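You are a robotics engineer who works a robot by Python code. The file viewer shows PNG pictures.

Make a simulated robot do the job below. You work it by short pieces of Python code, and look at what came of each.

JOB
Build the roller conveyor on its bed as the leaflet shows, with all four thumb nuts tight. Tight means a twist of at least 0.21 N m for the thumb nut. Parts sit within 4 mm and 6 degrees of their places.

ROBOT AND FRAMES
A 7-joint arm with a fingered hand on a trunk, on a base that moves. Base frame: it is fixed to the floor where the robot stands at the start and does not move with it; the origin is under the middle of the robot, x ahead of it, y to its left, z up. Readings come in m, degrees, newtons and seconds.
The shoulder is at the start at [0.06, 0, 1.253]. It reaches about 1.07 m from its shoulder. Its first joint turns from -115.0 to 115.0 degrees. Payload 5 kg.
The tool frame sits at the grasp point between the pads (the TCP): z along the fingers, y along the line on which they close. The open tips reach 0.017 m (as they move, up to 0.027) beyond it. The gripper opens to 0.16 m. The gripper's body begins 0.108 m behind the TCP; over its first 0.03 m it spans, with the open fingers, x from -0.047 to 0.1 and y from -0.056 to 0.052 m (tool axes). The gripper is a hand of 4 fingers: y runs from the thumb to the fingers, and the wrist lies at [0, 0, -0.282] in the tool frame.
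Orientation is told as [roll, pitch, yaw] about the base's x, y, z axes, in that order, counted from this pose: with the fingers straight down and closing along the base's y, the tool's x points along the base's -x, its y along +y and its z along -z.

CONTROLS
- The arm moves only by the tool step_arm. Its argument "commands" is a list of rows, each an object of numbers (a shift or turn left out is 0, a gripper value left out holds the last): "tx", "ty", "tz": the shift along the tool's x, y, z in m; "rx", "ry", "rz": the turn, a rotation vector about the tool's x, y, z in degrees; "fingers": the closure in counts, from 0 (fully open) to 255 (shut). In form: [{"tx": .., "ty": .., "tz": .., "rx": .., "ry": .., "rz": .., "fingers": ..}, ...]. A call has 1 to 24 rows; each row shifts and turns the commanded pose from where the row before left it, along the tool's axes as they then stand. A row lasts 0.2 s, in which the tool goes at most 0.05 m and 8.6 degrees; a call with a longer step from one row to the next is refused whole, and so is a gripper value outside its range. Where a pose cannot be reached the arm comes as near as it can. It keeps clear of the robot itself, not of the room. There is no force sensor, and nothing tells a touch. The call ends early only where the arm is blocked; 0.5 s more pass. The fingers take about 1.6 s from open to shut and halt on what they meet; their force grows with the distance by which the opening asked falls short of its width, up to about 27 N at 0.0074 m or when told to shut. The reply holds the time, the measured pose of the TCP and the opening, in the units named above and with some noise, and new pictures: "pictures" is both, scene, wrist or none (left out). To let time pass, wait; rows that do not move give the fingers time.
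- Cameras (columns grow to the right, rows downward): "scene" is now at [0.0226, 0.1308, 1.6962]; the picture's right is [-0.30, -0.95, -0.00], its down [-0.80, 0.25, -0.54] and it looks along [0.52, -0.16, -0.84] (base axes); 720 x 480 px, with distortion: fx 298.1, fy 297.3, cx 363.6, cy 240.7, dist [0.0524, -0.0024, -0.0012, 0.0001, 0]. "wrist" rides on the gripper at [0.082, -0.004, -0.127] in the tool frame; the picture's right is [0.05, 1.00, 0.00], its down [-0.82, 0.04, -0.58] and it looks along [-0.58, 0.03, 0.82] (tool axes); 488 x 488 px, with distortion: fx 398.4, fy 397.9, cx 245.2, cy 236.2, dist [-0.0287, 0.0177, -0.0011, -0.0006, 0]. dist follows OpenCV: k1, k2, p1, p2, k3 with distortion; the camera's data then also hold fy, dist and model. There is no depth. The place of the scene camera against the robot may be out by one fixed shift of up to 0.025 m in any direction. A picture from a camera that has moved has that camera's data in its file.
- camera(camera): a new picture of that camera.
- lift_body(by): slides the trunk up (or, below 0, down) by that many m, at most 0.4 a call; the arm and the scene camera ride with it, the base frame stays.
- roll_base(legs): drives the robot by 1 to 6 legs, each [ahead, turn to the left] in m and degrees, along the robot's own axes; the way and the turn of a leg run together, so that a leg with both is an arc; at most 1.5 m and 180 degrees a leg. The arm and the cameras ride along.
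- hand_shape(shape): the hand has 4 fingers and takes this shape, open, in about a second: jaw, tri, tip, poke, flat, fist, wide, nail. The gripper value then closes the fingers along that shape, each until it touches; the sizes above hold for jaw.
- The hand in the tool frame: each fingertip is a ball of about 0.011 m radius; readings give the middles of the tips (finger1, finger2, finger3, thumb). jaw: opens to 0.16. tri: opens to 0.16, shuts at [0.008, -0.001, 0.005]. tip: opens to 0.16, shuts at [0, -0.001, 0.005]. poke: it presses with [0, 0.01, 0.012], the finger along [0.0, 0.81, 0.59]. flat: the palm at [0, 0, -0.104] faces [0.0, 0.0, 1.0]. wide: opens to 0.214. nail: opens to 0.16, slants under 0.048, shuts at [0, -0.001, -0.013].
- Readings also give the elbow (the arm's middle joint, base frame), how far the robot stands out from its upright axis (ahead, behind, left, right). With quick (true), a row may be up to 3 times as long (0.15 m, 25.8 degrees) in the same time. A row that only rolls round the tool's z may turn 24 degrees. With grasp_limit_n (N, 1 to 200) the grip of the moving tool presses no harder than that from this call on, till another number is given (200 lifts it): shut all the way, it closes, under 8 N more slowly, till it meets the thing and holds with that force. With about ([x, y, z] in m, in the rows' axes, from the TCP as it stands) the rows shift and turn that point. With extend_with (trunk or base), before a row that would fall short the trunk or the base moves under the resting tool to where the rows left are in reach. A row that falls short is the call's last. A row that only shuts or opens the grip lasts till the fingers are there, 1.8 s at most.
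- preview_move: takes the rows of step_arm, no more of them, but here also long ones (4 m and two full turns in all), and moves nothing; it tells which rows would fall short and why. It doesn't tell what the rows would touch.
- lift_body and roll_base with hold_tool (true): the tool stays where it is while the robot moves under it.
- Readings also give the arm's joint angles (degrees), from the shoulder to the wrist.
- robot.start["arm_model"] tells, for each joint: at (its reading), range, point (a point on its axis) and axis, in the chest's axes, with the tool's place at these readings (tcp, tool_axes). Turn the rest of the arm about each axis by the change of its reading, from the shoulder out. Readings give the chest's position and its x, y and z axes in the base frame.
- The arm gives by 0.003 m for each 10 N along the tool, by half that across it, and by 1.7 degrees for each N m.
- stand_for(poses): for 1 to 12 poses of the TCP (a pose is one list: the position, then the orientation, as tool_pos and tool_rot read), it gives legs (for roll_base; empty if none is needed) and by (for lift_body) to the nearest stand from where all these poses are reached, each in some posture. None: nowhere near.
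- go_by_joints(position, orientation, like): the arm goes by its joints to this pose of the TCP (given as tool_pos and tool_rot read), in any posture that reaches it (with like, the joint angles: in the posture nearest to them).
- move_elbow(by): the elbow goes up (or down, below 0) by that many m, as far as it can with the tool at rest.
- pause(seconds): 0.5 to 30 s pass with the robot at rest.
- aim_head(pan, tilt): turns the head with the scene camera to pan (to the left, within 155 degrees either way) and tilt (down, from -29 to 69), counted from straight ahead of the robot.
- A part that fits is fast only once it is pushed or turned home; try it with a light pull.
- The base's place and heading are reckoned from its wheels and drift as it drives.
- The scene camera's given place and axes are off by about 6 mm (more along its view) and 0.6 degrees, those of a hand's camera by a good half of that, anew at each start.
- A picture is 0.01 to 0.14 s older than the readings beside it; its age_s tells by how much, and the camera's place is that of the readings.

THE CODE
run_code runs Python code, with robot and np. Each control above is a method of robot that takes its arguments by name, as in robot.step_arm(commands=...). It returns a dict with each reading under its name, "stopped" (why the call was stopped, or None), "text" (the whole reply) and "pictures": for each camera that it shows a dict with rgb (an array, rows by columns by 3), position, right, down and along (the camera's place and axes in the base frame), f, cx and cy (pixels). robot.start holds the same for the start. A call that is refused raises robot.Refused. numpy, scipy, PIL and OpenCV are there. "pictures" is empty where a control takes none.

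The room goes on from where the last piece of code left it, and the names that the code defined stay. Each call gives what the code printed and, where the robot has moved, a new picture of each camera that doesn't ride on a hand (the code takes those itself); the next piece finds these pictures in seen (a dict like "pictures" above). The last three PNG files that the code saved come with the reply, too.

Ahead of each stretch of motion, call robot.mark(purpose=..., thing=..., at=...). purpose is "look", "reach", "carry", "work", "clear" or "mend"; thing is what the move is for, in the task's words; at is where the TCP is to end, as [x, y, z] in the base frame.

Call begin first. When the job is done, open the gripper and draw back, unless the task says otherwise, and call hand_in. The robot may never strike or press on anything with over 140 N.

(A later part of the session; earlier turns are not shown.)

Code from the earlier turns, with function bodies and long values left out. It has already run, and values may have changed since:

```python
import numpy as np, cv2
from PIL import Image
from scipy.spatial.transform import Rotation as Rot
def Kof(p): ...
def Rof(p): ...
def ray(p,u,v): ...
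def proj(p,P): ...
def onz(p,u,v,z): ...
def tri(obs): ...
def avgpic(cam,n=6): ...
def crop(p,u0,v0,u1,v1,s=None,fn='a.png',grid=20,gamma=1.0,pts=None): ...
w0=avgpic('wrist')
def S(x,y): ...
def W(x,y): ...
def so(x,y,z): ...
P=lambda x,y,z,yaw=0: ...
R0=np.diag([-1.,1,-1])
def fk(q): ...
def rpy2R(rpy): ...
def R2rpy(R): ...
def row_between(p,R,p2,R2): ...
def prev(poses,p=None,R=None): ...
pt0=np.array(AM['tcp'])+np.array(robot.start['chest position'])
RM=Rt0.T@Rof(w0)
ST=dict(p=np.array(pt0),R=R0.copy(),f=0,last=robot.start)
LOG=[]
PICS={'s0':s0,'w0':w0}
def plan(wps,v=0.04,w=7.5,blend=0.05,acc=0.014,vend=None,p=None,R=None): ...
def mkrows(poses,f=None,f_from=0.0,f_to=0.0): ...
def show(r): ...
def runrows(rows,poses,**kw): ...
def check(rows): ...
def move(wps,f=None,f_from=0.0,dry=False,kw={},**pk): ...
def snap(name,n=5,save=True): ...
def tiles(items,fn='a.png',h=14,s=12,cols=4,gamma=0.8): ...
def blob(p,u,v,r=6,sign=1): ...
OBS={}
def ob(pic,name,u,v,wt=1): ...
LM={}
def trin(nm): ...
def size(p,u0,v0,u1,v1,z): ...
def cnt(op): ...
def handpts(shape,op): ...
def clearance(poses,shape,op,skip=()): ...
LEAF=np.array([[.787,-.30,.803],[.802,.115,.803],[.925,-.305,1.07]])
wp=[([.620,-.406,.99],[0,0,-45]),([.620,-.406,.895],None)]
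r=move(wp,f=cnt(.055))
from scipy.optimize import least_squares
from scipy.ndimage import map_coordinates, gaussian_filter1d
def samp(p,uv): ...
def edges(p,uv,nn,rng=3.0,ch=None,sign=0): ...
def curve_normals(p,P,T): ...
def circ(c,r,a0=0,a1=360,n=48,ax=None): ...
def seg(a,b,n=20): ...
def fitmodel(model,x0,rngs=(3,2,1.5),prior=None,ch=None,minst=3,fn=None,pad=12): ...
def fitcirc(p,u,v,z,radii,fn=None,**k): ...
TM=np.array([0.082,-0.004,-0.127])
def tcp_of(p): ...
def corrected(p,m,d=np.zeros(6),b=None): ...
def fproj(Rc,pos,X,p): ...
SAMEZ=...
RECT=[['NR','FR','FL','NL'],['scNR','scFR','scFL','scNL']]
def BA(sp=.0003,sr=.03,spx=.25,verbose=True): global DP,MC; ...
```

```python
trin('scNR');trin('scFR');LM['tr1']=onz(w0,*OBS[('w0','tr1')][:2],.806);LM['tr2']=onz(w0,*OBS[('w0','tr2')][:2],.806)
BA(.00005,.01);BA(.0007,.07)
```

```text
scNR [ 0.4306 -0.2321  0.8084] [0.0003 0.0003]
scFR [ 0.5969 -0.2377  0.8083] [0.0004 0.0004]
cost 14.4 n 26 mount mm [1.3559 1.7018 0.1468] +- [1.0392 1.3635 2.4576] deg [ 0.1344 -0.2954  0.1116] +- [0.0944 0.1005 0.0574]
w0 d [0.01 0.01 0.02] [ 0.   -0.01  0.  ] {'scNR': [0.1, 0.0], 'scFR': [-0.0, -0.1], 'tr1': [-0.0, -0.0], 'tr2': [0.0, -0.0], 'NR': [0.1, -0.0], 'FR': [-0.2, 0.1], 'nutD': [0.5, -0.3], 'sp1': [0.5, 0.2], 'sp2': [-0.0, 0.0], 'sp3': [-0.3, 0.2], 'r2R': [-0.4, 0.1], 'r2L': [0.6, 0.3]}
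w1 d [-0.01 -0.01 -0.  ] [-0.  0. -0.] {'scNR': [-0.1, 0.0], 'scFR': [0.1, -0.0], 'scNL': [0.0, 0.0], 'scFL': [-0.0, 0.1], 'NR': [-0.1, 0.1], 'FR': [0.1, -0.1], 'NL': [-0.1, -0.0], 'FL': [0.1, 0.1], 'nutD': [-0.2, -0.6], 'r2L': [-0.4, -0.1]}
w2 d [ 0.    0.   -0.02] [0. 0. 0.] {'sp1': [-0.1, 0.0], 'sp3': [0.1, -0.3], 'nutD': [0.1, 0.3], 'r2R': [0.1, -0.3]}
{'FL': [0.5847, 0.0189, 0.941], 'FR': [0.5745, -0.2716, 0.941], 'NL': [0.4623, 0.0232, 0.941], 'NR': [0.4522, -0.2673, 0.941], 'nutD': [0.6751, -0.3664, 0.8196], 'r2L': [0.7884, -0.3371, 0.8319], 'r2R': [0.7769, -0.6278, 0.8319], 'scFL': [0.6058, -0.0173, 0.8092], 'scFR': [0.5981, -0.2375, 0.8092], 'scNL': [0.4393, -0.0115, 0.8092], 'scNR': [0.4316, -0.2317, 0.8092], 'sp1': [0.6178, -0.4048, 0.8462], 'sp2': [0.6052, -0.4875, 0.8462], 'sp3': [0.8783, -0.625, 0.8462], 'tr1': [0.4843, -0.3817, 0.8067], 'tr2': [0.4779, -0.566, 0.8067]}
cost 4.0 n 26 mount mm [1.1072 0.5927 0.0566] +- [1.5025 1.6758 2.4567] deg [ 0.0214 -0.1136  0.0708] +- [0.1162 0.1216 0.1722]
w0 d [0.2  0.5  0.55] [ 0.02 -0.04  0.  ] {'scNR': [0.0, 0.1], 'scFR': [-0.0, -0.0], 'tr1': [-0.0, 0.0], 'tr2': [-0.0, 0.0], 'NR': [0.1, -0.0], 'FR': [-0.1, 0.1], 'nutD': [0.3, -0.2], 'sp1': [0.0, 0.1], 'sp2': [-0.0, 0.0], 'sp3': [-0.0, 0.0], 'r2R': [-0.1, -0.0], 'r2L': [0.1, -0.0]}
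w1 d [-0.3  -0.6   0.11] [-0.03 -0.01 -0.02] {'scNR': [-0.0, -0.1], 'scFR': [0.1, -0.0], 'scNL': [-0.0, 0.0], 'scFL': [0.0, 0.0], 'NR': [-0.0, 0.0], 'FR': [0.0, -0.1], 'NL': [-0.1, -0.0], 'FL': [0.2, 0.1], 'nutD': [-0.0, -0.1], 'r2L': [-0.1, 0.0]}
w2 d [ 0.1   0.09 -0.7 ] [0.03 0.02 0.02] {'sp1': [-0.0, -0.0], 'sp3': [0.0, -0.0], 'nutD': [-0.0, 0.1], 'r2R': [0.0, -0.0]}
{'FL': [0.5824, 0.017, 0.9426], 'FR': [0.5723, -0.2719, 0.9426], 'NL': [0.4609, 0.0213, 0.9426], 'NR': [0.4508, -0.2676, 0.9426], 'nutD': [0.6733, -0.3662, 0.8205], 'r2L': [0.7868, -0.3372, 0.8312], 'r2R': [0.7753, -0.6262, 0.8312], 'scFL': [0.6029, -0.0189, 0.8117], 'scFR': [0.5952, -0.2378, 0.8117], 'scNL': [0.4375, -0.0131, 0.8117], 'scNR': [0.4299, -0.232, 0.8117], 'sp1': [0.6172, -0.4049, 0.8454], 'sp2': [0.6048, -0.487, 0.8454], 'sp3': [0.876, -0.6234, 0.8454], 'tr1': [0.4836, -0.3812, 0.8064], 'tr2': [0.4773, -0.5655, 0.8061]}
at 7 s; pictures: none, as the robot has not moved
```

```python
def tcp_of(p):
    p=p.get('raw',p);R=Rof(p)@RM.T;a=p['position']-R@TM
    if 'rd' not in p:return a,R
    rd=p['rd'];f,Rf,_=fk(rd['joint angles']);C=np.array(rd['chest axes']).T
    x,y,h=rd['robot x, y, heading']
    f=C@f+rd['chest position'];Rf=C@Rf
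    return .4*(a+R@OFFC)+.2*np.array(rd['tool_pos'])+.4*f,Rot.from_matrix([R,Rf,rpy2R(rd['tool_rot'])]).mean(weights=[.5,.3,.2]).as_matrix()
OFFC=np.zeros(3)
BA(.0004,.04)
def C(n): 
    p=PICS[n];return corrected(p,MC,DP.get(n,np.zeros(6)))
c=C('w2');print(c['tcp'])
ft=np.array(c['rd']['fingertips'])
pts=[]
for t in(ft[1],ft[3]):
    X=c['tcp']+c['Rt']@t;ax=X-c['position'];ax/=np.linalg.norm(ax);pts.append(proj(c,circ(X,.011,ax=ax)[0]))
def sil(p,c0,r,h,ax=np.array([0,0,1.]),n=12,t0=0.08,t1=.92):
    """two silhouette lines of a cylinder from c0 along ax"""
    c0=np.array(c0,float);d=p['position']-c0;d=d-ax*(d@ax);D=np.linalg.norm(d);d/=D;e=np.cross(ax,d);k=r/D
    return [seg(c0+r*(k*d+s*np.sqrt(1-k*k)*e)+ax*h*t0,c0+r*(k*d+s*np.sqrt(1-k*k)*e)+ax*h*t1,n) for s in(1,-1)]
def azim(p,c0): d=p['position']-np.array(c0);return np.degrees(np.arctan2(d[1],d[0]))
def spmodel(p,xy,zt,h,ro=.012,ri=.0047):
    top=np.r_[xy,zt];bot=np.r_[xy,zt-h];a=azim(p,top)
    return [(p,*circ(top,ri)),(p,*circ(top,ro,a+100,a+260)),(p,*circ(bot,ro,a-70,a+70,24))]+[(p,*s) for s in sil(p,bot,ro,h)]
c0=C('w0')
x,rms=fitmodel(lambda x:spmodel(c,x[:2],x[2],x[3],x[4],x[5])+spmodel(c0,x[:2],x[2],x[3],x[4],x[5]),list(LM['sp1'])+[.042,.012,.0047],fn='b.png');print(x,rms)
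crop(c,80,90,420,290,pts=np.vstack(pts),fn='a.png',gamma=.7)
```

```text
cost 3.6 n 26 mount mm [1.7961 0.8567 0.0224] +- [1.2229 1.4511 2.4562] deg [ 0.0753 -0.1084  0.001 ] +- [0.1016 0.1102 0.1233]
w0 d [0.05 0.23 0.25] [ 0.01 -0.02  0.01] {'scNR': [0.0, 0.1], 'scFR': [-0.0, -0.0], 'tr1': [0.0, 0.0], 'tr2': [0.0, -0.0], 'NR': [0.1, -0.1], 'FR': [-0.1, 0.1], 'nutD': [0.3, -0.2], 'sp1': [0.0, 0.1], 'sp2': [0.0, -0.0], 'sp3': [-0.0, 0.1], 'r2R': [-0.1, 0.0], 'r2L': [0.1, 0.0]}
w1 d [-0.1  -0.28  0.03] [-0.01  0.   -0.01] {'scNR': [-0.1, -0.0], 'scFR': [0.1, -0.0], 'scNL': [-0.0, 0.0], 'scFL': [0.0, 0.1], 'NR': [-0.0, 0.0], 'FR': [0.0, -0.1], 'NL': [-0.1, -0.0], 'FL': [0.2, 0.1], 'nutD': [-0.1, -0.1], 'r2L': [-0.1, 0.0]}
w2 d [ 0.05  0.04 -0.28] [0.02 0.01 0.  ] {'sp1': [-0.0, -0.0], 'sp3': [0.0, -0.1], 'nutD': [0.0, 0.1], 'r2R': [0.0, -0.1]}
{'FL': [0.5817, 0.017, 0.9425], 'FR': [0.572, -0.2719, 0.9425], 'NL': [0.4601, 0.0211, 0.9425], 'NR': [0.4504, -0.2679, 0.9425], 'nutD': [0.6731, -0.3663, 0.8204], 'r2L': [0.7865, -0.337, 0.8313], 'r2R': [0.7757, -0.6263, 0.8313], 'scFL': [0.6023, -0.0189, 0.8114], 'scFR': [0.5949, -0.2379, 0.8114], 'scNL': [0.4369, -0.0133, 0.8114], 'scNR': [0.4295, -0.2323, 0.8114], 'sp1': [0.617, -0.405, 0.8454], 'sp2': [0.6049, -0.4872, 0.8454], 'sp3': [0.8766, -0.6232, 0.8454], 'tr1': [0.4835, -0.3815, 0.8063], 'tr2': [0.4774, -0.5659, 0.8063]}
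[ 0.62   -0.4061  0.8967]
[ 0.6172 -0.405   0.8451  0.0387  0.0118  0.0046] 0.10941663112500857
at 7 s; pictures: b.png, a.png
```

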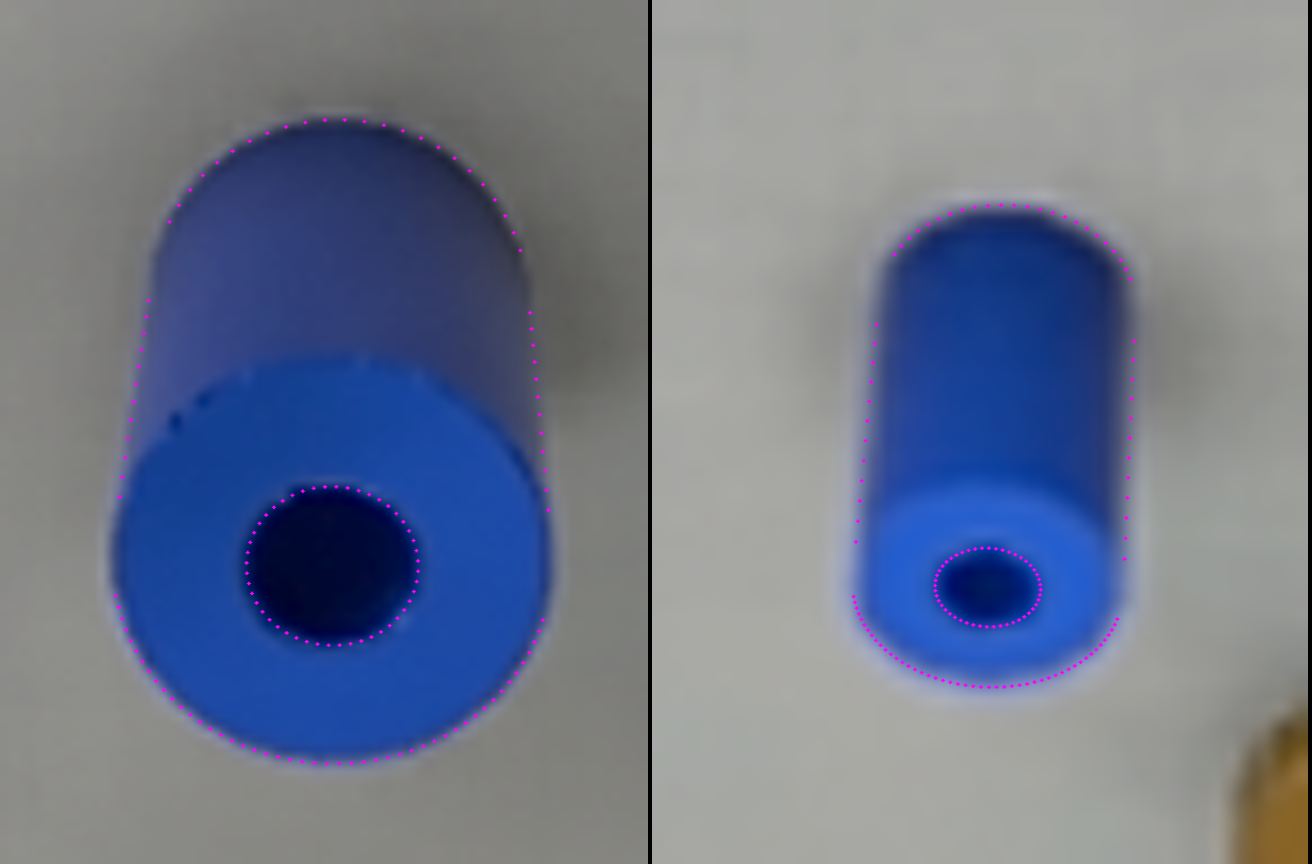

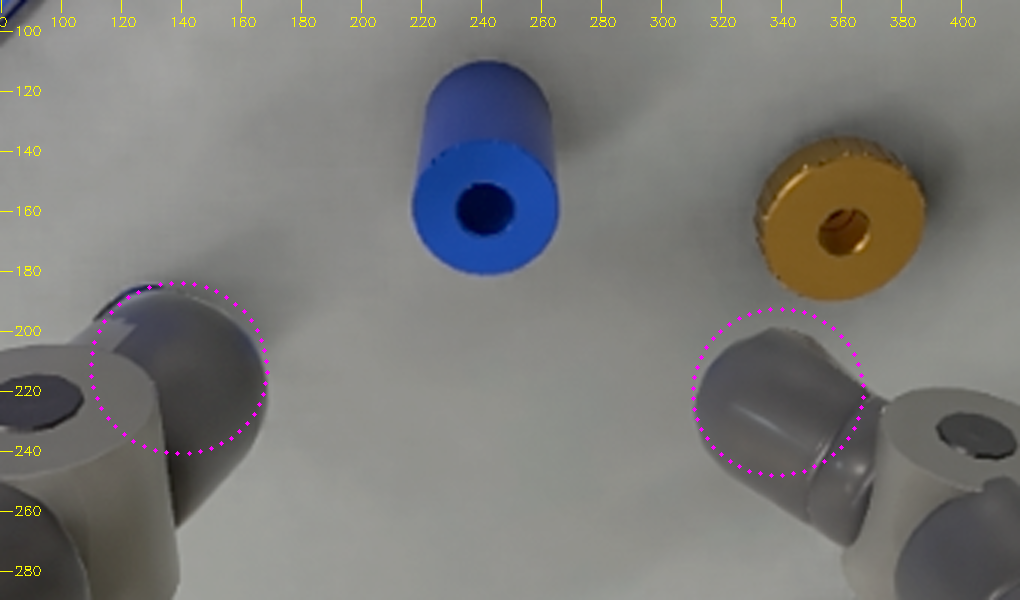

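```python
def off(n):
    c=C(n);return c['cmd'][0]-c['tcp']
def grip(f,lim=None,n=1):
    kw={} if lim is None else dict(grasp_limit_n=lim)
    r=robot.step_arm(commands=[dict(fingers=float(f))]+[dict(tx=0)]*(n-1),**kw);ST['last']=r;ST['f']=f;LOG.append(r['text']);show(r);print(r['fingertips']);return r
tg=np.array([.6172,-.405,.840])+ST['R']@[0,.001,0]
robot.mark(purpose='reach',thing='blue spacer',at=tg.tolist())
move([(tg+off('w2'),None)],f=cnt(.042),v=.025,acc=.008)
grip(255,10)
g1=snap('g1')
```

```text
t 8.1 pos [0.6172, -0.4048, 0.8375] rot [0.0, 0.1, -45.1] open 0.0425 q [49.3, 71.2, 24.9, 64.4, -47.0, 59.2, -80.6] chest z 1.2525 stopped None
t 9.6 pos [0.6171, -0.4048, 0.8379] rot [0.0, 0.1, -45.1] open 0.0216 q [49.3, 71.2, 24.9, 64.5, -47.0, 59.1, -80.5] chest z 1.2525 stopped None
[[0.0304, 0.1205, -0.0113], [0.0005, 0.018, 0.0054], [-0.0307, 0.1193, -0.0106], [-0.0003, -0.0246, 0.0044]]
at 10 s; pictures: scene, g1.png
```

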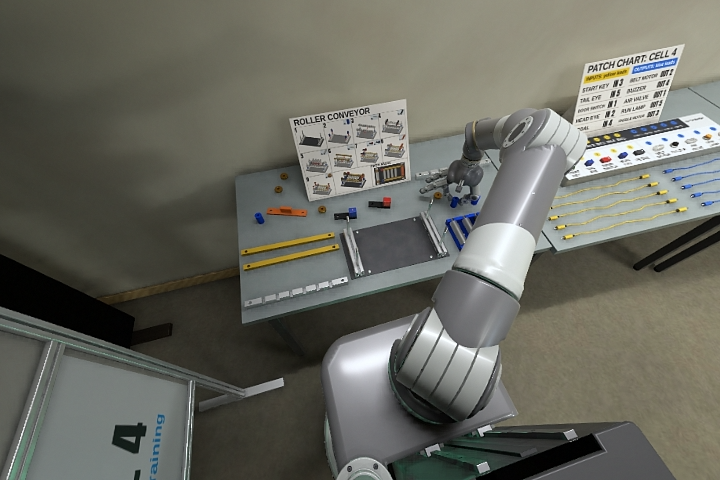

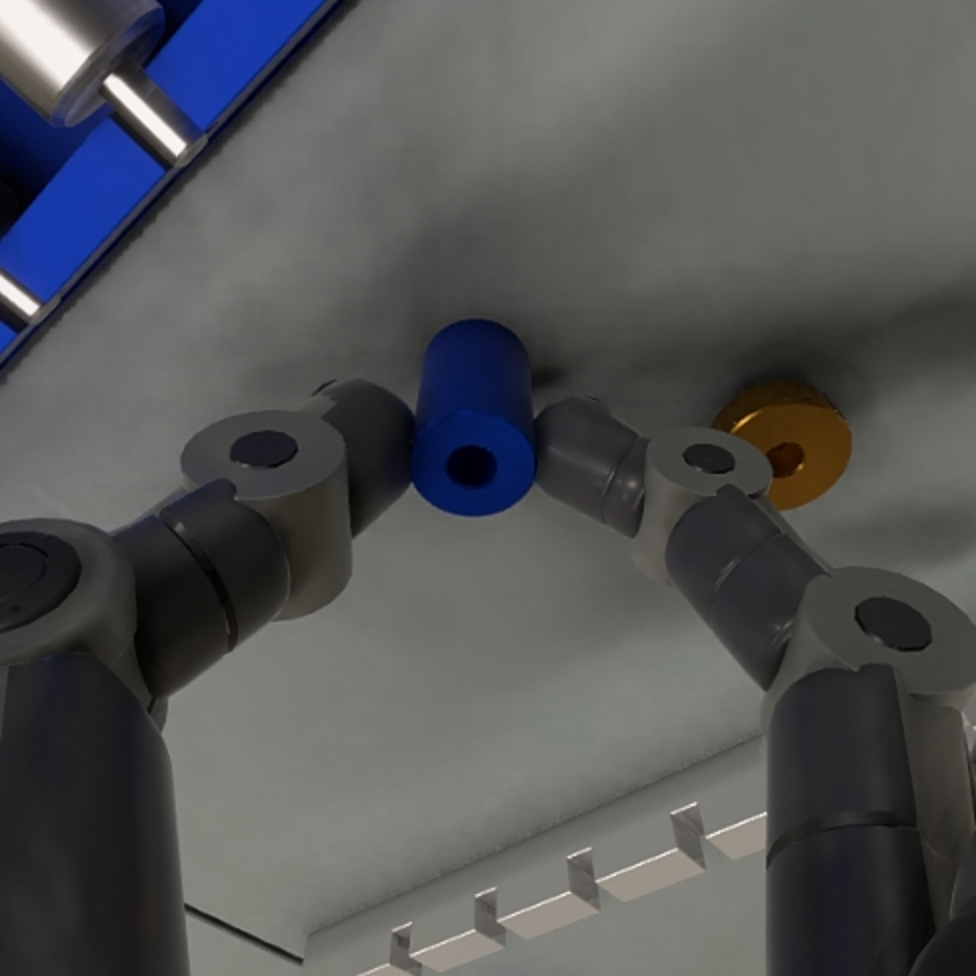

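```python
SPH=.0390;SPO=.0118;SPI=.0046
def spmodel3(p,top,ax,h=SPH,ro=SPO,ri=SPI):
    ax=ax/np.linalg.norm(ax);bot=top-ax*h;a=azim(p,top)
    return [(p,*circ(top,ri,ax=ax)),(p,*circ(top,ro,a+115,a+245,ax=ax)),(p,*circ(top,ro,a-70,a+70,24,ax=ax)),(p,*circ(bot,ro,a-70,a+70,24,ax=ax))]+[(p,*s) for s in sil(p,bot,ro,h,ax,t1=.5)]
def held_spacer(c,top_t,ax_t=(0,0,-1),fn='b.png',zs=.0005,ts=.03,rngs=(4,3,2,1.5)):
    """pose of the held spacer in the tool frame"""
    top=c['tcp']+c['Rt']@top_t;ax=c['Rt']@np.array(ax_t,float);ax=ax/ax[2]
    x,rms=fitmodel(lambda x:spmodel3(c,x[:3],np.array([x[3],x[4],1])),np.r_[top,ax[:2]],rngs=rngs,prior=lambda x:[(x[2]-top[2])/zs,(x[3]-ax[0])/ts,(x[4]-ax[1])/ts],fn=fn)
    ax=np.array([x[3],x[4],1]);ax/=np.linalg.norm(ax);tt=c['Rt'].T@(x[:3]-c['tcp']);at=c['Rt'].T@ax
    print('top world',x[:3],'tilt deg',np.degrees(x[3:]),'top tool',tt*1e3,'bottom tool',(tt-at*SPH)*1e3,'rms',round(rms,2));return tt,at
c=C('g1');print(c['tcp'],c['cmd'][0])
t=c['Rt'].T@(onz(c,235.3,233,.8451)-c['tcp'])
tt,at=held_spacer(c,t)
bt=tt-at*SPH
hov=LM['NR']+[0,0,.024]-ST['R']@bt
wp=[(ST['p']+[0,0,.16],None),(hov+[0,0,.012],None),(hov,None)]
print(hov,clearance(plan(wp),'tip',.024))
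robot.mark(purpose='carry',thing='blue spacer',at=[*hov[:2].round(4),.866])
move(wp,blend=.06)
h1=snap('h1')
```

```text
[ 0.6172 -0.4047  0.8378] [ 0.6179 -0.4042  0.8383]
top world [ 0.6152 -0.4065  0.8446] tilt deg [-0.4057 -0.1663] top tool [ 0.0669 -2.6542 -6.8248] bottom tool [-0.0753 -2.3387 32.1736] rms 0.17
[ 0.452  -0.2662  0.9987] {'NR': 0.038, 'NL': 0.183, 'FR': 0.033, 'FL': 0.181, 'leaf': 0.075, 'minz': 0.827}
t 12.6 pos [0.4517, -0.2671, 0.9993] rot [0.0, 0.0, -45.1] open 0.0217 q [61.4, 31.2, 32.0, 117.2, -38.0, 44.9, -68.8] chest z 1.2529 stopped None
at 13 s; pictures: scene, b.png, h1.png
```

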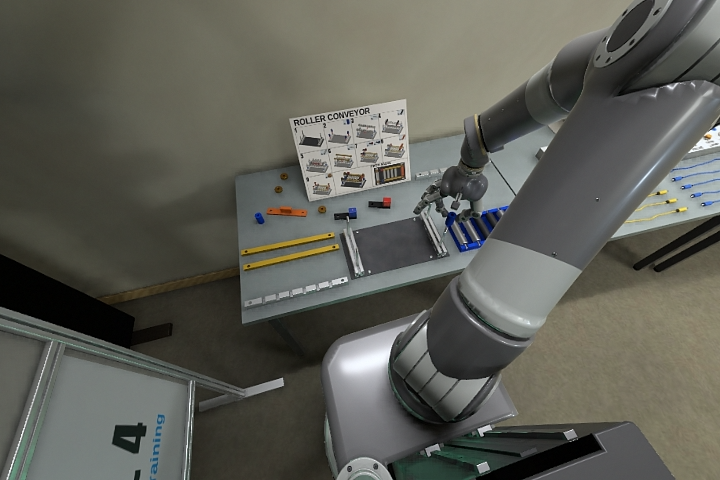

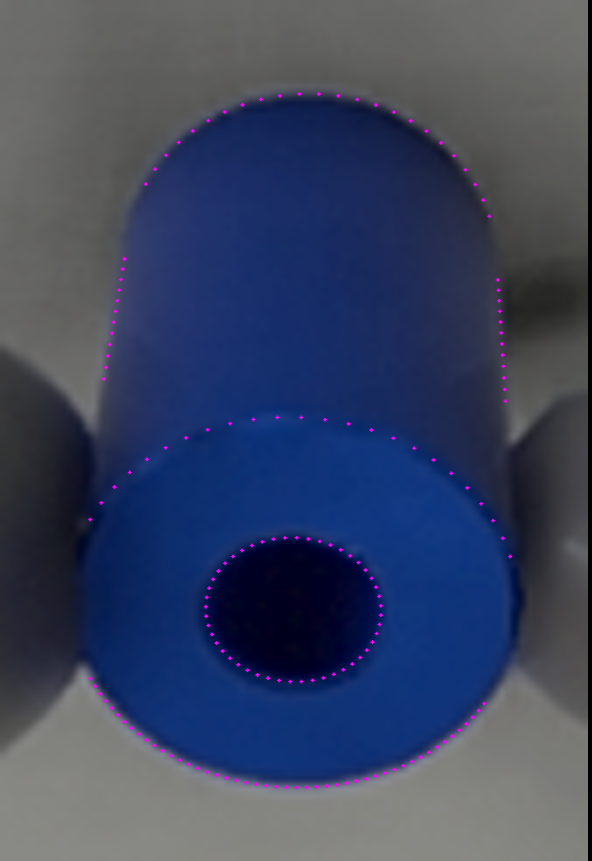

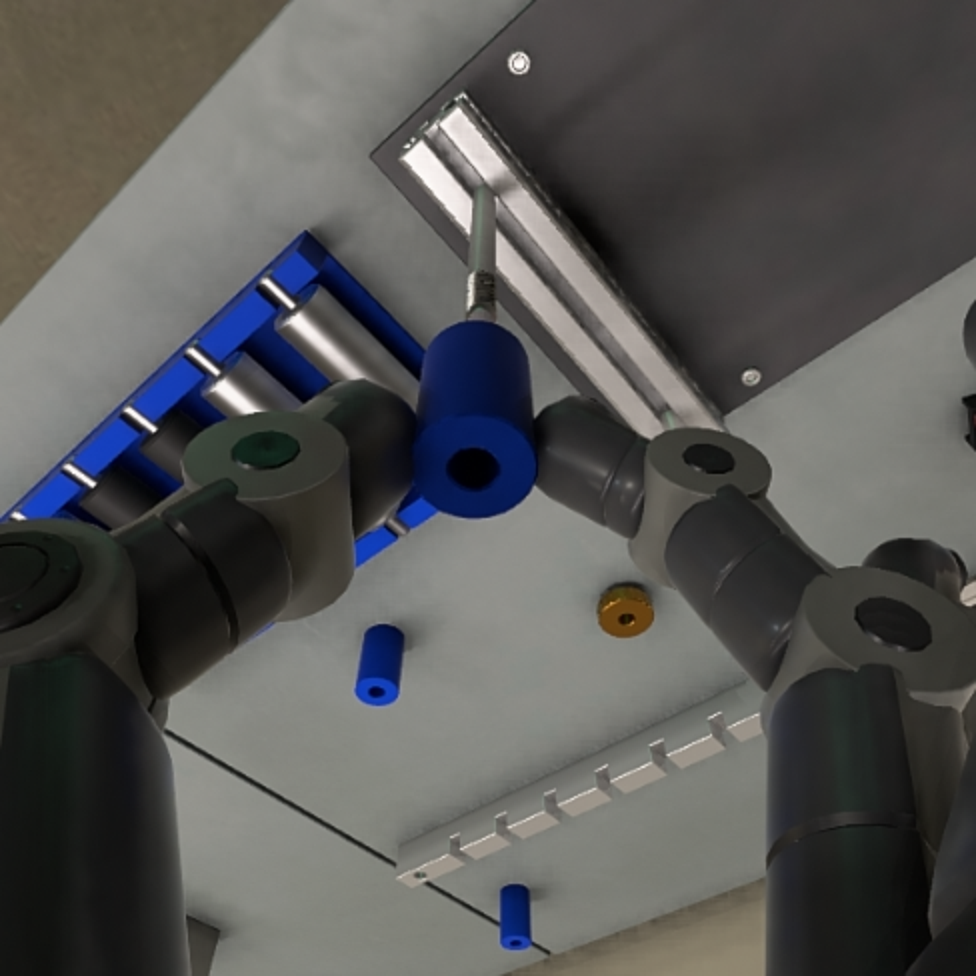

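```python
def auto(n,names,fn='a.png',shift=(0,0)):
    c=C(n);its=[]
    for nm in names:
        X=LM[nm];uv=proj(c,X)+shift;D=np.linalg.norm(X-c['position'])
        if uv.min()<6 or uv.max()>482:continue
        if nm.startswith('sc') or nm.startswith('tr'):
            try:u=blob(c,*uv,int(np.ceil(398*.0045/D+1.8)))
            except Exception as e:continue
            wt=.8
        else:
            rad=[.0118,.0046] if nm.startswith('sp') else [.0045] if nm.startswith('nut') else [.0035] if nm in('NR','NL','FR','FL') else [.0046]
            u,x,rms=fitcirc(c,*uv,X[2],rad,rngs=(2.5,1.5,1.2),prior=lambda x:(x[2:]-np.array(rad))/.0002);wt=1 if nm.startswith('sp') else .5
        ob(n,nm,*u,wt);its.append((c,*u,nm,[u]));print(nm,np.round(u,2),'pred diff',np.round(u-proj(c,X),2))
    if fn:tiles(its,fn=fn,h=12,s=11,cols=5)
auto('h1',['scNR','scFR','sp2','sp3','nutD','r2R'])
BA(.0004,.04)
c=C('h1');tt,at=held_spacer(c,tt,at,fn=None)
B=c['tcp']+c['Rt']@(tt-at*SPH);print('bottom',B,'stud',LM['NR'],'diff mm',(LM['NR']-B)*1e3)
s=LM['NR'];pts=[proj(c,circ(s,.0035)[0])]+[proj(c,q[0]) for q in sil(c,s-[0,0,.11],.004,.11,n=30,t0=0,t1=1)]
crop(c,205,80,275,175,pts=np.vstack(pts),fn='b.png',gamma=.8,grid=10)
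```

```text
scNR [259.06  31.  ] pred diff [-1.56 -2.14]
scFR [375.17 188.23] pred diff [-1.47 -1.4 ]
sp2 [187.88 345.51] pred diff [-1.33 -1.37]
sp3 [259.17 471.6 ] pred diff [ 0.4  -0.55]
nutD [312.7  308.96] pred diff [-1.46 -1.52]
r2R [210.8 438.6] pred diff [-0.17  0.25]
cost 13.0 n 32 mount mm [2.985  2.6626 0.0233] +- [0.9127 1.0433 2.4561] deg [ 0.1005 -0.1685 -0.0824] +- [0.0907 0.0921 0.1045]
h1 d [0.37 0.   0.19] [ 0.01 -0.01 -0.03] {'scNR': [-0.1, 0.1], 'scFR': [0.3, -0.1], 'sp2': [0.1, 0.1], 'sp3': [-0.5, -0.0], 'nutD': [0.7, 0.5], 'r2R': [-0.2, -0.8]}
w0 d [0.07 0.06 0.25] [-0.01 -0.03  0.01] {'scNR': [0.0, 0.1], 'scFR': [-0.1, -0.1], 'tr1': [-0.0, 0.0], 'tr2': [-0.0, 0.0], 'NR': [0.1, -0.0], 'FR': [-0.1, 0.0], 'nutD': [0.2, -0.2], 'sp1': [0.0, 0.2], 'sp2': [-0.1, -0.3], 'sp3': [0.0, 0.2], 'r2R': [-0.1, 0.2], 'r2L': [0.1, -0.0]}
w1 d [-0.18 -0.12 -0.02] [-0.    0.   -0.01] {'scNR': [-0.1, -0.1], 'scFR': [0.1, -0.1], 'scNL': [0.0, 0.1], 'scFL': [-0.0, 0.1], 'NR': [-0.1, 0.0], 'FR': [0.1, -0.1], 'NL': [-0.1, -0.0], 'FL': [0.1, 0.1], 'nutD': [0.1, 0.0], 'r2L': [-0.1, 0.0]}
w2 d [-0.24  0.05 -0.48] [0.01 0.01 0.03] {'sp1': [-0.0, -0.0], 'sp3': [0.2, -0.1], 'nutD': [-0.3, -0.0], 'r2R': [0.0, -0.0]}
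{'FL': [0.5807, 0.0192, 0.9424], 'FR': [0.5714, -0.2699, 0.9424], 'NL': [0.459, 0.0231, 0.9424], 'NR': [0.4497, -0.266, 0.9424], 'nutD': [0.6734, -0.3643, 0.8198], 'r2L': [0.7866, -0.3349, 0.8311], 'r2R': [0.777, -0.6247, 0.8311], 'scFL': [0.6015, -0.0167, 0.8111], 'scFR': [0.5944, -0.2359, 0.8111], 'scNL': [0.4359, -0.0113, 0.8111], 'scNR': [0.4288, -0.2305, 0.8111], 'sp1': [0.6175, -0.4031, 0.8449], 'sp2': [0.6047, -0.4856, 0.8449], 'sp3': [0.8787, -0.6217, 0.8449], 'tr1': [0.483, -0.3798, 0.8061], 'tr2': [0.4774, -0.5645, 0.8058]}
top world [ 0.4499 -0.2665  1.0062] tilt deg [0.0336 0.2149] top tool [ 0.5973 -0.5042 -6.8512] bottom tool [ 0.5329 -0.5902 32.1487] rms 0.19
bottom [ 0.4499 -0.2666  0.9672] stud [ 0.4497 -0.266   0.9424] diff mm [ -0.201    0.655  -24.8299]
at 13 s; pictures: a.png, b.png
```

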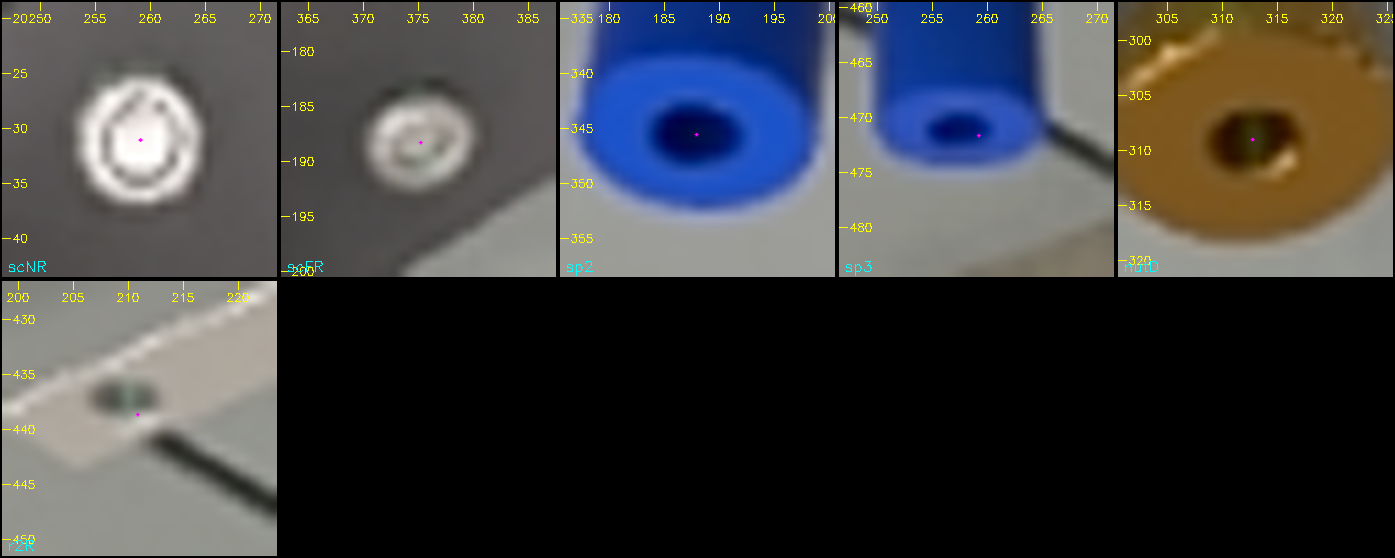

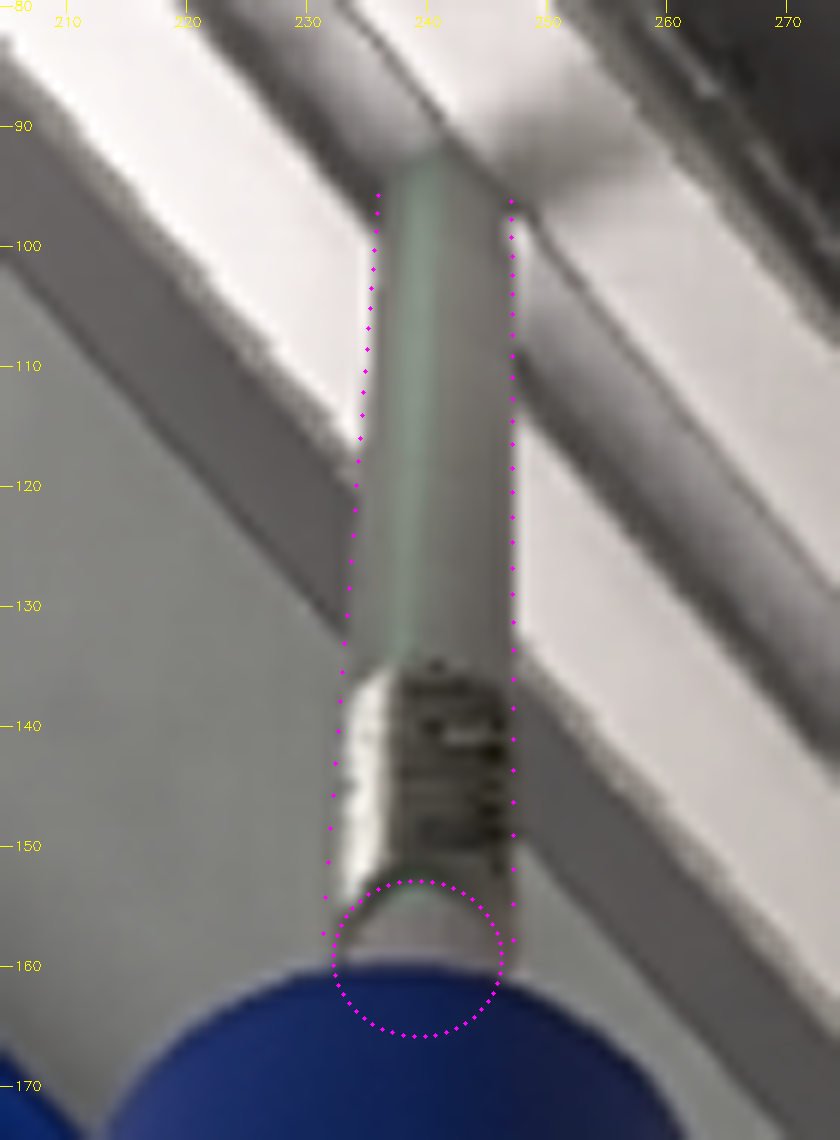

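```python
ob('h1','sp3',257.3,471.1,.8);ob('h1','r2R',209.7,437.4,.5);ob('h1','NR',239.3,159.5,.4)
BA(.0004,.04,verbose=False)
def bedframe():
    o=np.mean([LM[k] for k in('NR','NL','FR','FL')],0);ey=LM['NL']+LM['FL']-LM['NR']-LM['FR'];ey[2]=0;ey/=np.linalg.norm(ey);ex=np.cross(ey,[0,0,1.]);o=o.copy();o[2]=0
    return o,ex,ey
o,ex,ey=bedframe();BY=np.degrees(np.arctan2(ex[1],ex[0]));print(o,BY,np.linalg.norm(LM['NL']-LM['NR']),np.linalg.norm(LM['FR']-LM['NR']))
def Bd(a,b,z): o,ex,ey=bedframe();return o+a*ex+b*ey+[0,0,z]
print('profile corner',tri([(C('w0'),308.4,274.3),(C('w1'),114.5,184.7)]),tri([(C('w0'),336,155.7),(C('w1'),91.5,7.5),(C('h1'),201,81)]))
c=C('h1');tt,at=held_spacer(c,tt,at,fn=None)
B=c['tcp']+c['Rt']@(tt-at*SPH);d=LM['NR']-B;print('diff mm',d*1e3)
p1=ST['p']+[d[0],d[1],0]
robot.mark(purpose='carry',thing='blue spacer',at=[*p1[:2].round(4),.866])
move([(p1+[0,0,-.012],None),(p1+[0,0,d[2]-.012],None)],v=.012,acc=.008,blend=.005)
i1=snap('i1');held_spacer(C('i1'),tt,at,fn=None);
```

```text
cost 8.1 n 33 mount mm [3.1664 2.0043 0.0477] +- [0.8688 0.9511 2.4562] deg [ 0.0316 -0.1623 -0.1232] +- [0.0832 0.0852 0.1054]
[ 0.5149 -0.1235  0.    ] -1.8205431928205351 0.2893271237255542 0.12177945232990472
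profile corner (array([ 0.6027, -0.284 ,  0.8341]), [np.float64(0.00028922727147156775), np.float64(0.0002892272714714417)]) (array([ 0.4213, -0.2794,  0.8375]), [np.float64(0.00010707247279693703), np.float64(0.0006638356691438793), np.float64(0.000757984033830763)])
top world [ 0.4496 -0.2666  1.0063] tilt deg [-0.0196  0.195 ] top tool [ 0.8139 -0.9549 -6.847 ] bottom tool [ 0.7475 -1.0038 32.1529] rms 0.19
diff mm [ -0.093    0.6028 -24.9446]
t 14.0 pos [0.4508, -0.2666, 0.9618] rot [-0.1, 0.1, -45.1] open 0.0217 q [58.6, 35.4, 28.9, 117.2, -40.0, 40.2, -64.7] chest z 1.2529 stopped None
top world [ 0.4499 -0.2661  0.9689] tilt deg [ 0.1585 -0.0398] top tool [ 0.7207 -0.9457 -6.7272] bottom tool [ 0.7597 -0.9438 32.2727] rms 0.19
at 14 s; pictures: scene, i1.png
```

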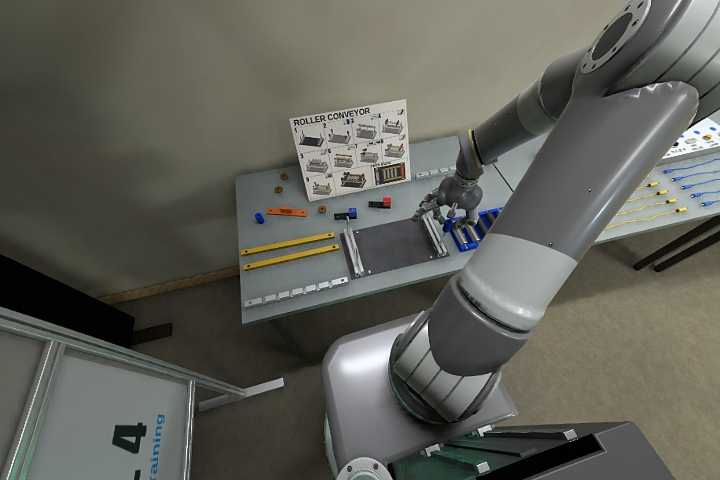

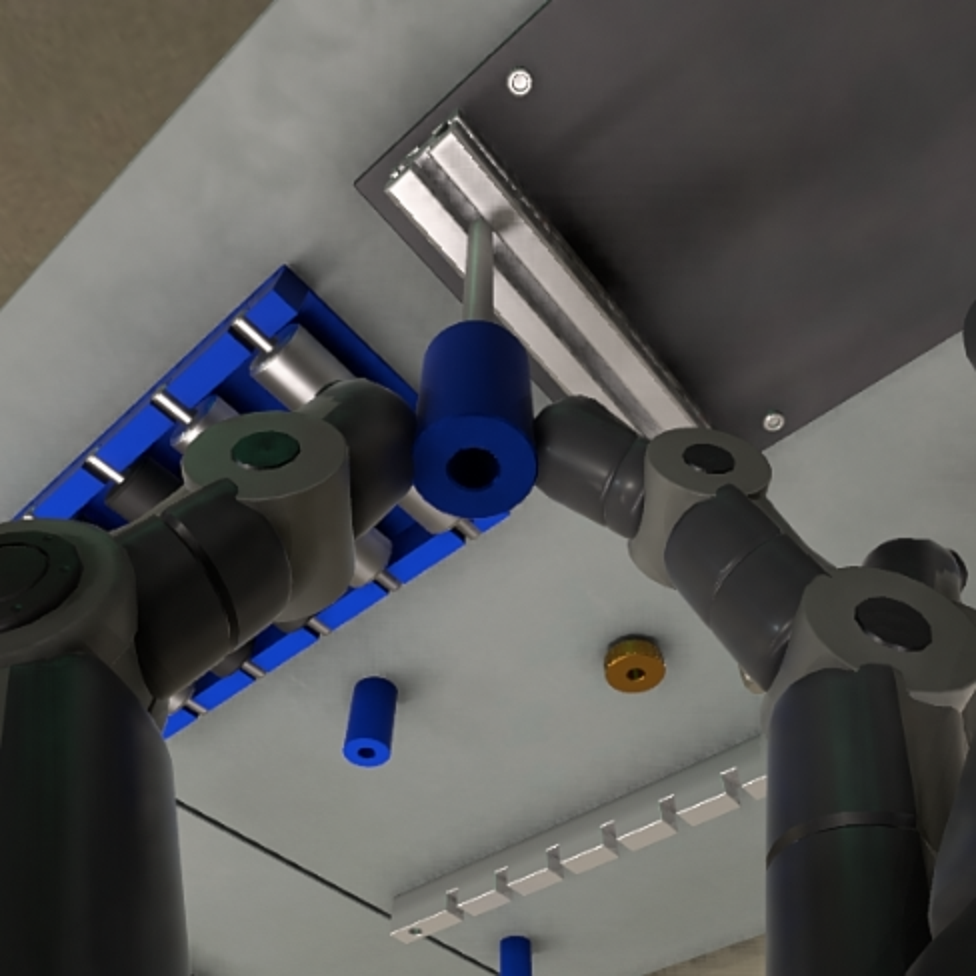

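```python
wp=[(ST['p']+[0,0,-.0945],None)];print(clearance(plan(wp),'tip',.045,skip=('NR',)))
move(wp,v=.022,acc=.008,vend=.004)
j1=snap('j1');held_spacer(C('j1'),tt,at,fn=None);
```

```text
{'NL': 0.172, 'FR': 0.041, 'FL': 0.169, 'leaf': 0.23, 'minz': 0.849}
t 15.8 pos [0.4513, -0.2649, 0.8706] rot [-0.1, 0.0, -45.1] open 0.0224 q [52.7, 46.4, 21.6, 115.2, -45.9, 29.6, -54.4] chest z 1.2535 stopped None
top world [ 0.4496 -0.2649  0.8787] tilt deg [-0.4316  0.108 ] top tool [ 1.5949 -1.1803 -8.466 ] bottom tool [ 1.3446 -0.9993 30.5328] rms 0.2
at 16 s; pictures: scene, j1.png
```

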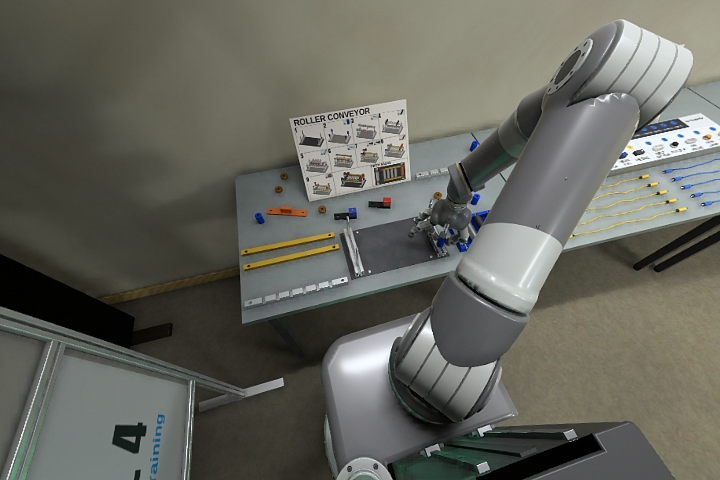

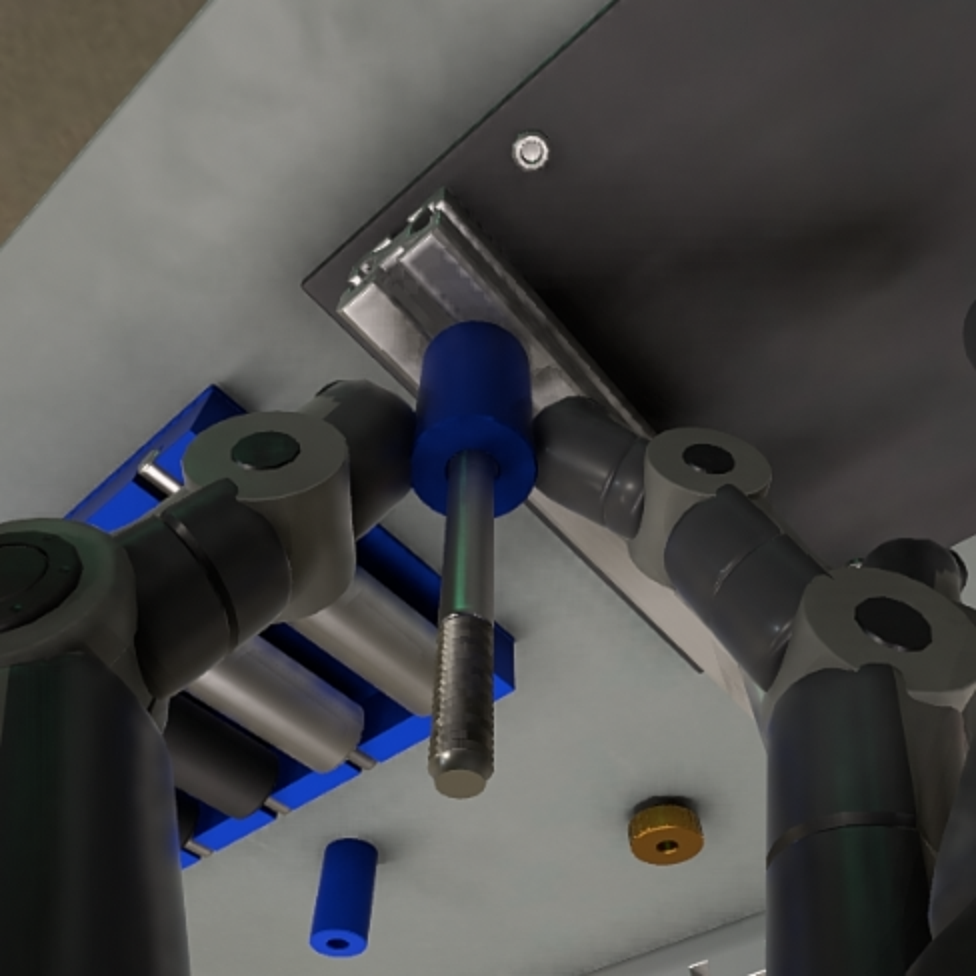

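```python
auto('i1',['scNR','scFR','sp2','nutD'],fn=None,shift=(0,0))
c=C('j1');print(proj(c,LM['NR']))
uv,x,rms=fitcirc(c,230,391.5,LM['NR'][2],[.003],rngs=(2.5,1.5),fn='b.png');print(uv,x,rms);ob('j1','NR',*uv,1)
auto('j1',['scNR','sp2','nutD'])
BA(.0004,.04)
```

```text
scNR [259.45  40.66] pred diff [-0.2  -0.45]
scFR [386.37 210.6 ] pred diff [-0.3 -0.1]
sp2 [182.83 375.94] pred diff [-0.28 -0.  ]
nutD [317.24 336.53] pred diff [-0.25 -0.09]
[225.4149 392.4053]
[229.5551 391.7   ] [ 0.4499 -0.2652  0.003 ] 0.12343672818568269
scNR [265.11  75.28] pred diff [ 1.86 -1.95]
sp2 [168.5  471.45] pred diff [0.83 0.1 ]
nutD [333.01 422.49] pred diff [ 1.04 -0.16]
cost 11.2 n 41 mount mm [2.7494 1.7046 0.0376] +- [0.747  0.7508 2.4559] deg [-0.0268 -0.1142 -0.1016] +- [0.0713 0.0744 0.0987]
h1 d [0.43 0.24 0.35] [-0.01 -0.02  0.03] {'scNR': [-0.1, -0.0], 'scFR': [0.0, -0.1], 'sp2': [-0.0, 0.1], 'sp3': [0.3, 0.0], 'nutD': [0.1, 0.2], 'r2R': [0.1, -0.1], 'NR': [0.3, 0.2]}
i1 d [0.16 0.21 0.01] [ 0.   -0.    0.01] {'scNR': [-0.0, 0.0], 'scFR': [0.1, -0.1], 'sp2': [0.0, 0.0], 'nutD': [0.0, 0.0]}
j1 d [-0.04 -0.76 -0.16] [ 0.01 -0.   -0.  ] {'NR': [-0.0, -0.0], 'scNR': [0.0, 0.1], 'sp2': [-0.0, -0.0], 'nutD': [0.0, -0.1]}
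w0 d [0.09 0.07 0.29] [-0.01 -0.02 -0.01] {'scNR': [0.0, 0.0], 'scFR': [-0.1, -0.1], 'tr1': [-0.0, 0.0], 'tr2': [-0.0, 0.0], 'NR': [0.2, -0.0], 'FR': [-0.1, 0.0], 'nutD': [0.1, -0.3], 'sp1': [-0.1, 0.1], 'sp2': [0.1, -0.0], 'sp3': [-0.1, 0.1], 'r2R': [-0.1, 0.1], 'r2L': [0.1, -0.0]}
w1 d [-0.17 -0.12  0.11] [-0.01  0.   -0.02] {'scNR': [0.0, -0.2], 'scFR': [0.0, -0.0], 'scNL': [0.0, 0.0], 'scFL': [-0.0, 0.0], 'NR': [-0.0, 0.0], 'FR': [0.0, -0.0], 'NL': [-0.1, 0.0], 'FL': [0.2, 0.0], 'nutD': [-0.1, -0.0], 'r2L': [-0.1, 0.1]}
w2 d [-0.49  0.18 -0.77] [ 0.02  0.02 -0.01] {'sp1': [0.0, -0.0], 'sp3': [-0.1, -0.1], 'nutD': [0.0, 0.0], 'r2R': [0.0, -0.1]}
{'FL': [0.5806, 0.0191, 0.9424], 'FR': [0.5712, -0.2701, 0.9424], 'NL': [0.459, 0.023, 0.9424], 'NR': [0.4496, -0.2661, 0.9424], 'nutD': [0.673, -0.3644, 0.8195], 'r2L': [0.7862, -0.3347, 0.8308], 'r2R': [0.7757, -0.6242, 0.8308], 'scFL': [0.6013, -0.0167, 0.8112], 'scFR': [0.5942, -0.2358, 0.8112], 'scNL': [0.4358, -0.0112, 0.8112], 'scNR': [0.4286, -0.2304, 0.8112], 'sp1': [0.6167, -0.4032, 0.845], 'sp2': [0.6044, -0.4852, 0.845], 'sp3': [0.8764, -0.621, 0.845], 'tr1': [0.4828, -0.3797, 0.806], 'tr2': [0.477, -0.5643, 0.8056]}
at 16 s; pictures: b.png, a.png
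```

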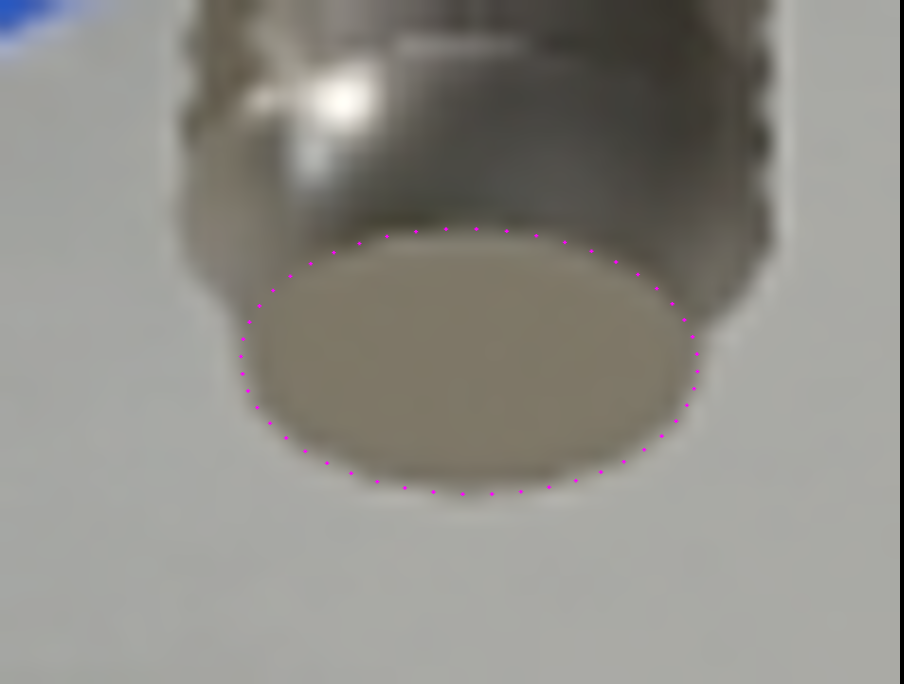

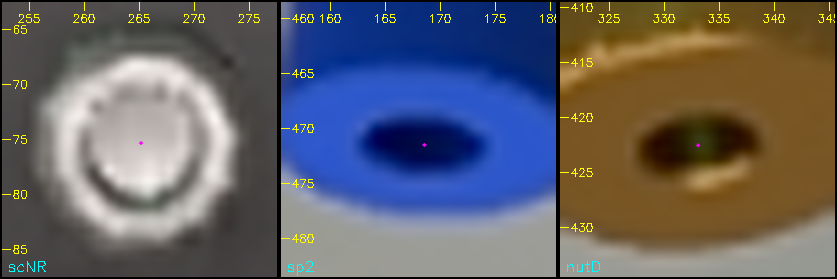

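```python
ZSEAT=.8385
def release_and(wps,op,op2=None,pre=1,**pk):
    """open in the first row, then follow the path in the same call"""
    poses=plan(wps,**pk);rows=mkrows(poses,None if op2 is None else cnt(op2),.3)
    rows=[dict(fingers=cnt(op))]*pre+rows;poses=[(ST['p'],ST['R'])]*pre+poses
    t=check(rows)
    if not t.startswith('every row'): raise RuntimeError(t)
    ST['f']=cnt(op2 or op);return runrows(rows,poses)
robot.mark(purpose='clear',thing='blue spacer',at=[.45,-.266,.99])
grip(cnt(.044))
tg=np.r_[LM['sp2'][:2],.839]+ST['R']@[0,.001,0]
wp=[([*ST['p'][:2],1.0],None),([*tg[:2],.975],None),(tg+[.0007,.0005,0],None)]
print(clearance(plan(wp,blend=.045),'tip',.044))
robot.mark(purpose='reach',thing='blue spacer',at=tg.tolist())
move(wp,blend=.045,vend=.006)
k2=snap('k2')
c=C('k2');x,rms=fitmodel(lambda x:spmodel(c,x[:2],.845,SPH,SPO,SPI),LM['sp2'][:2],rngs=(4,3,2));print(x,rms,'in tool',c['Rt'].T@(np.r_[x,.845]-c['tcp'])*1e3)
```

```text
t 17.3 pos [0.4526, -0.2659, 0.8677] rot [-0.2, 0.1, -45.0] open 0.0447 q [52.6, 46.7, 21.4, 115.1, -46.0, 29.3, -54.2] chest z 1.2533 stopped None
[[0.0297, 0.1242, -0.0148], [-0.0003, 0.0323, 0.0061], [-0.0301, 0.1208, -0.0108], [0.0002, -0.0339, 0.004]]
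{'NR': 0.015, 'NL': 0.172, 'FR': 0.041, 'FL': 0.169, 'leaf': 0.133, 'minz': 0.821}
t 21.4 pos [0.606, -0.484, 0.8375] rot [-0.2, 0.1, -45.0] open 0.0452 q [51.3, 77.5, 23.4, 49.1, -45.9, 67.7, -93.9] chest z 1.2527 stopped None
[ 0.6044 -0.4859] 0.18755718880920919 in tool [-0.1686 -1.9351 -6.7642]
at 21 s; pictures: scene, k2.png
```

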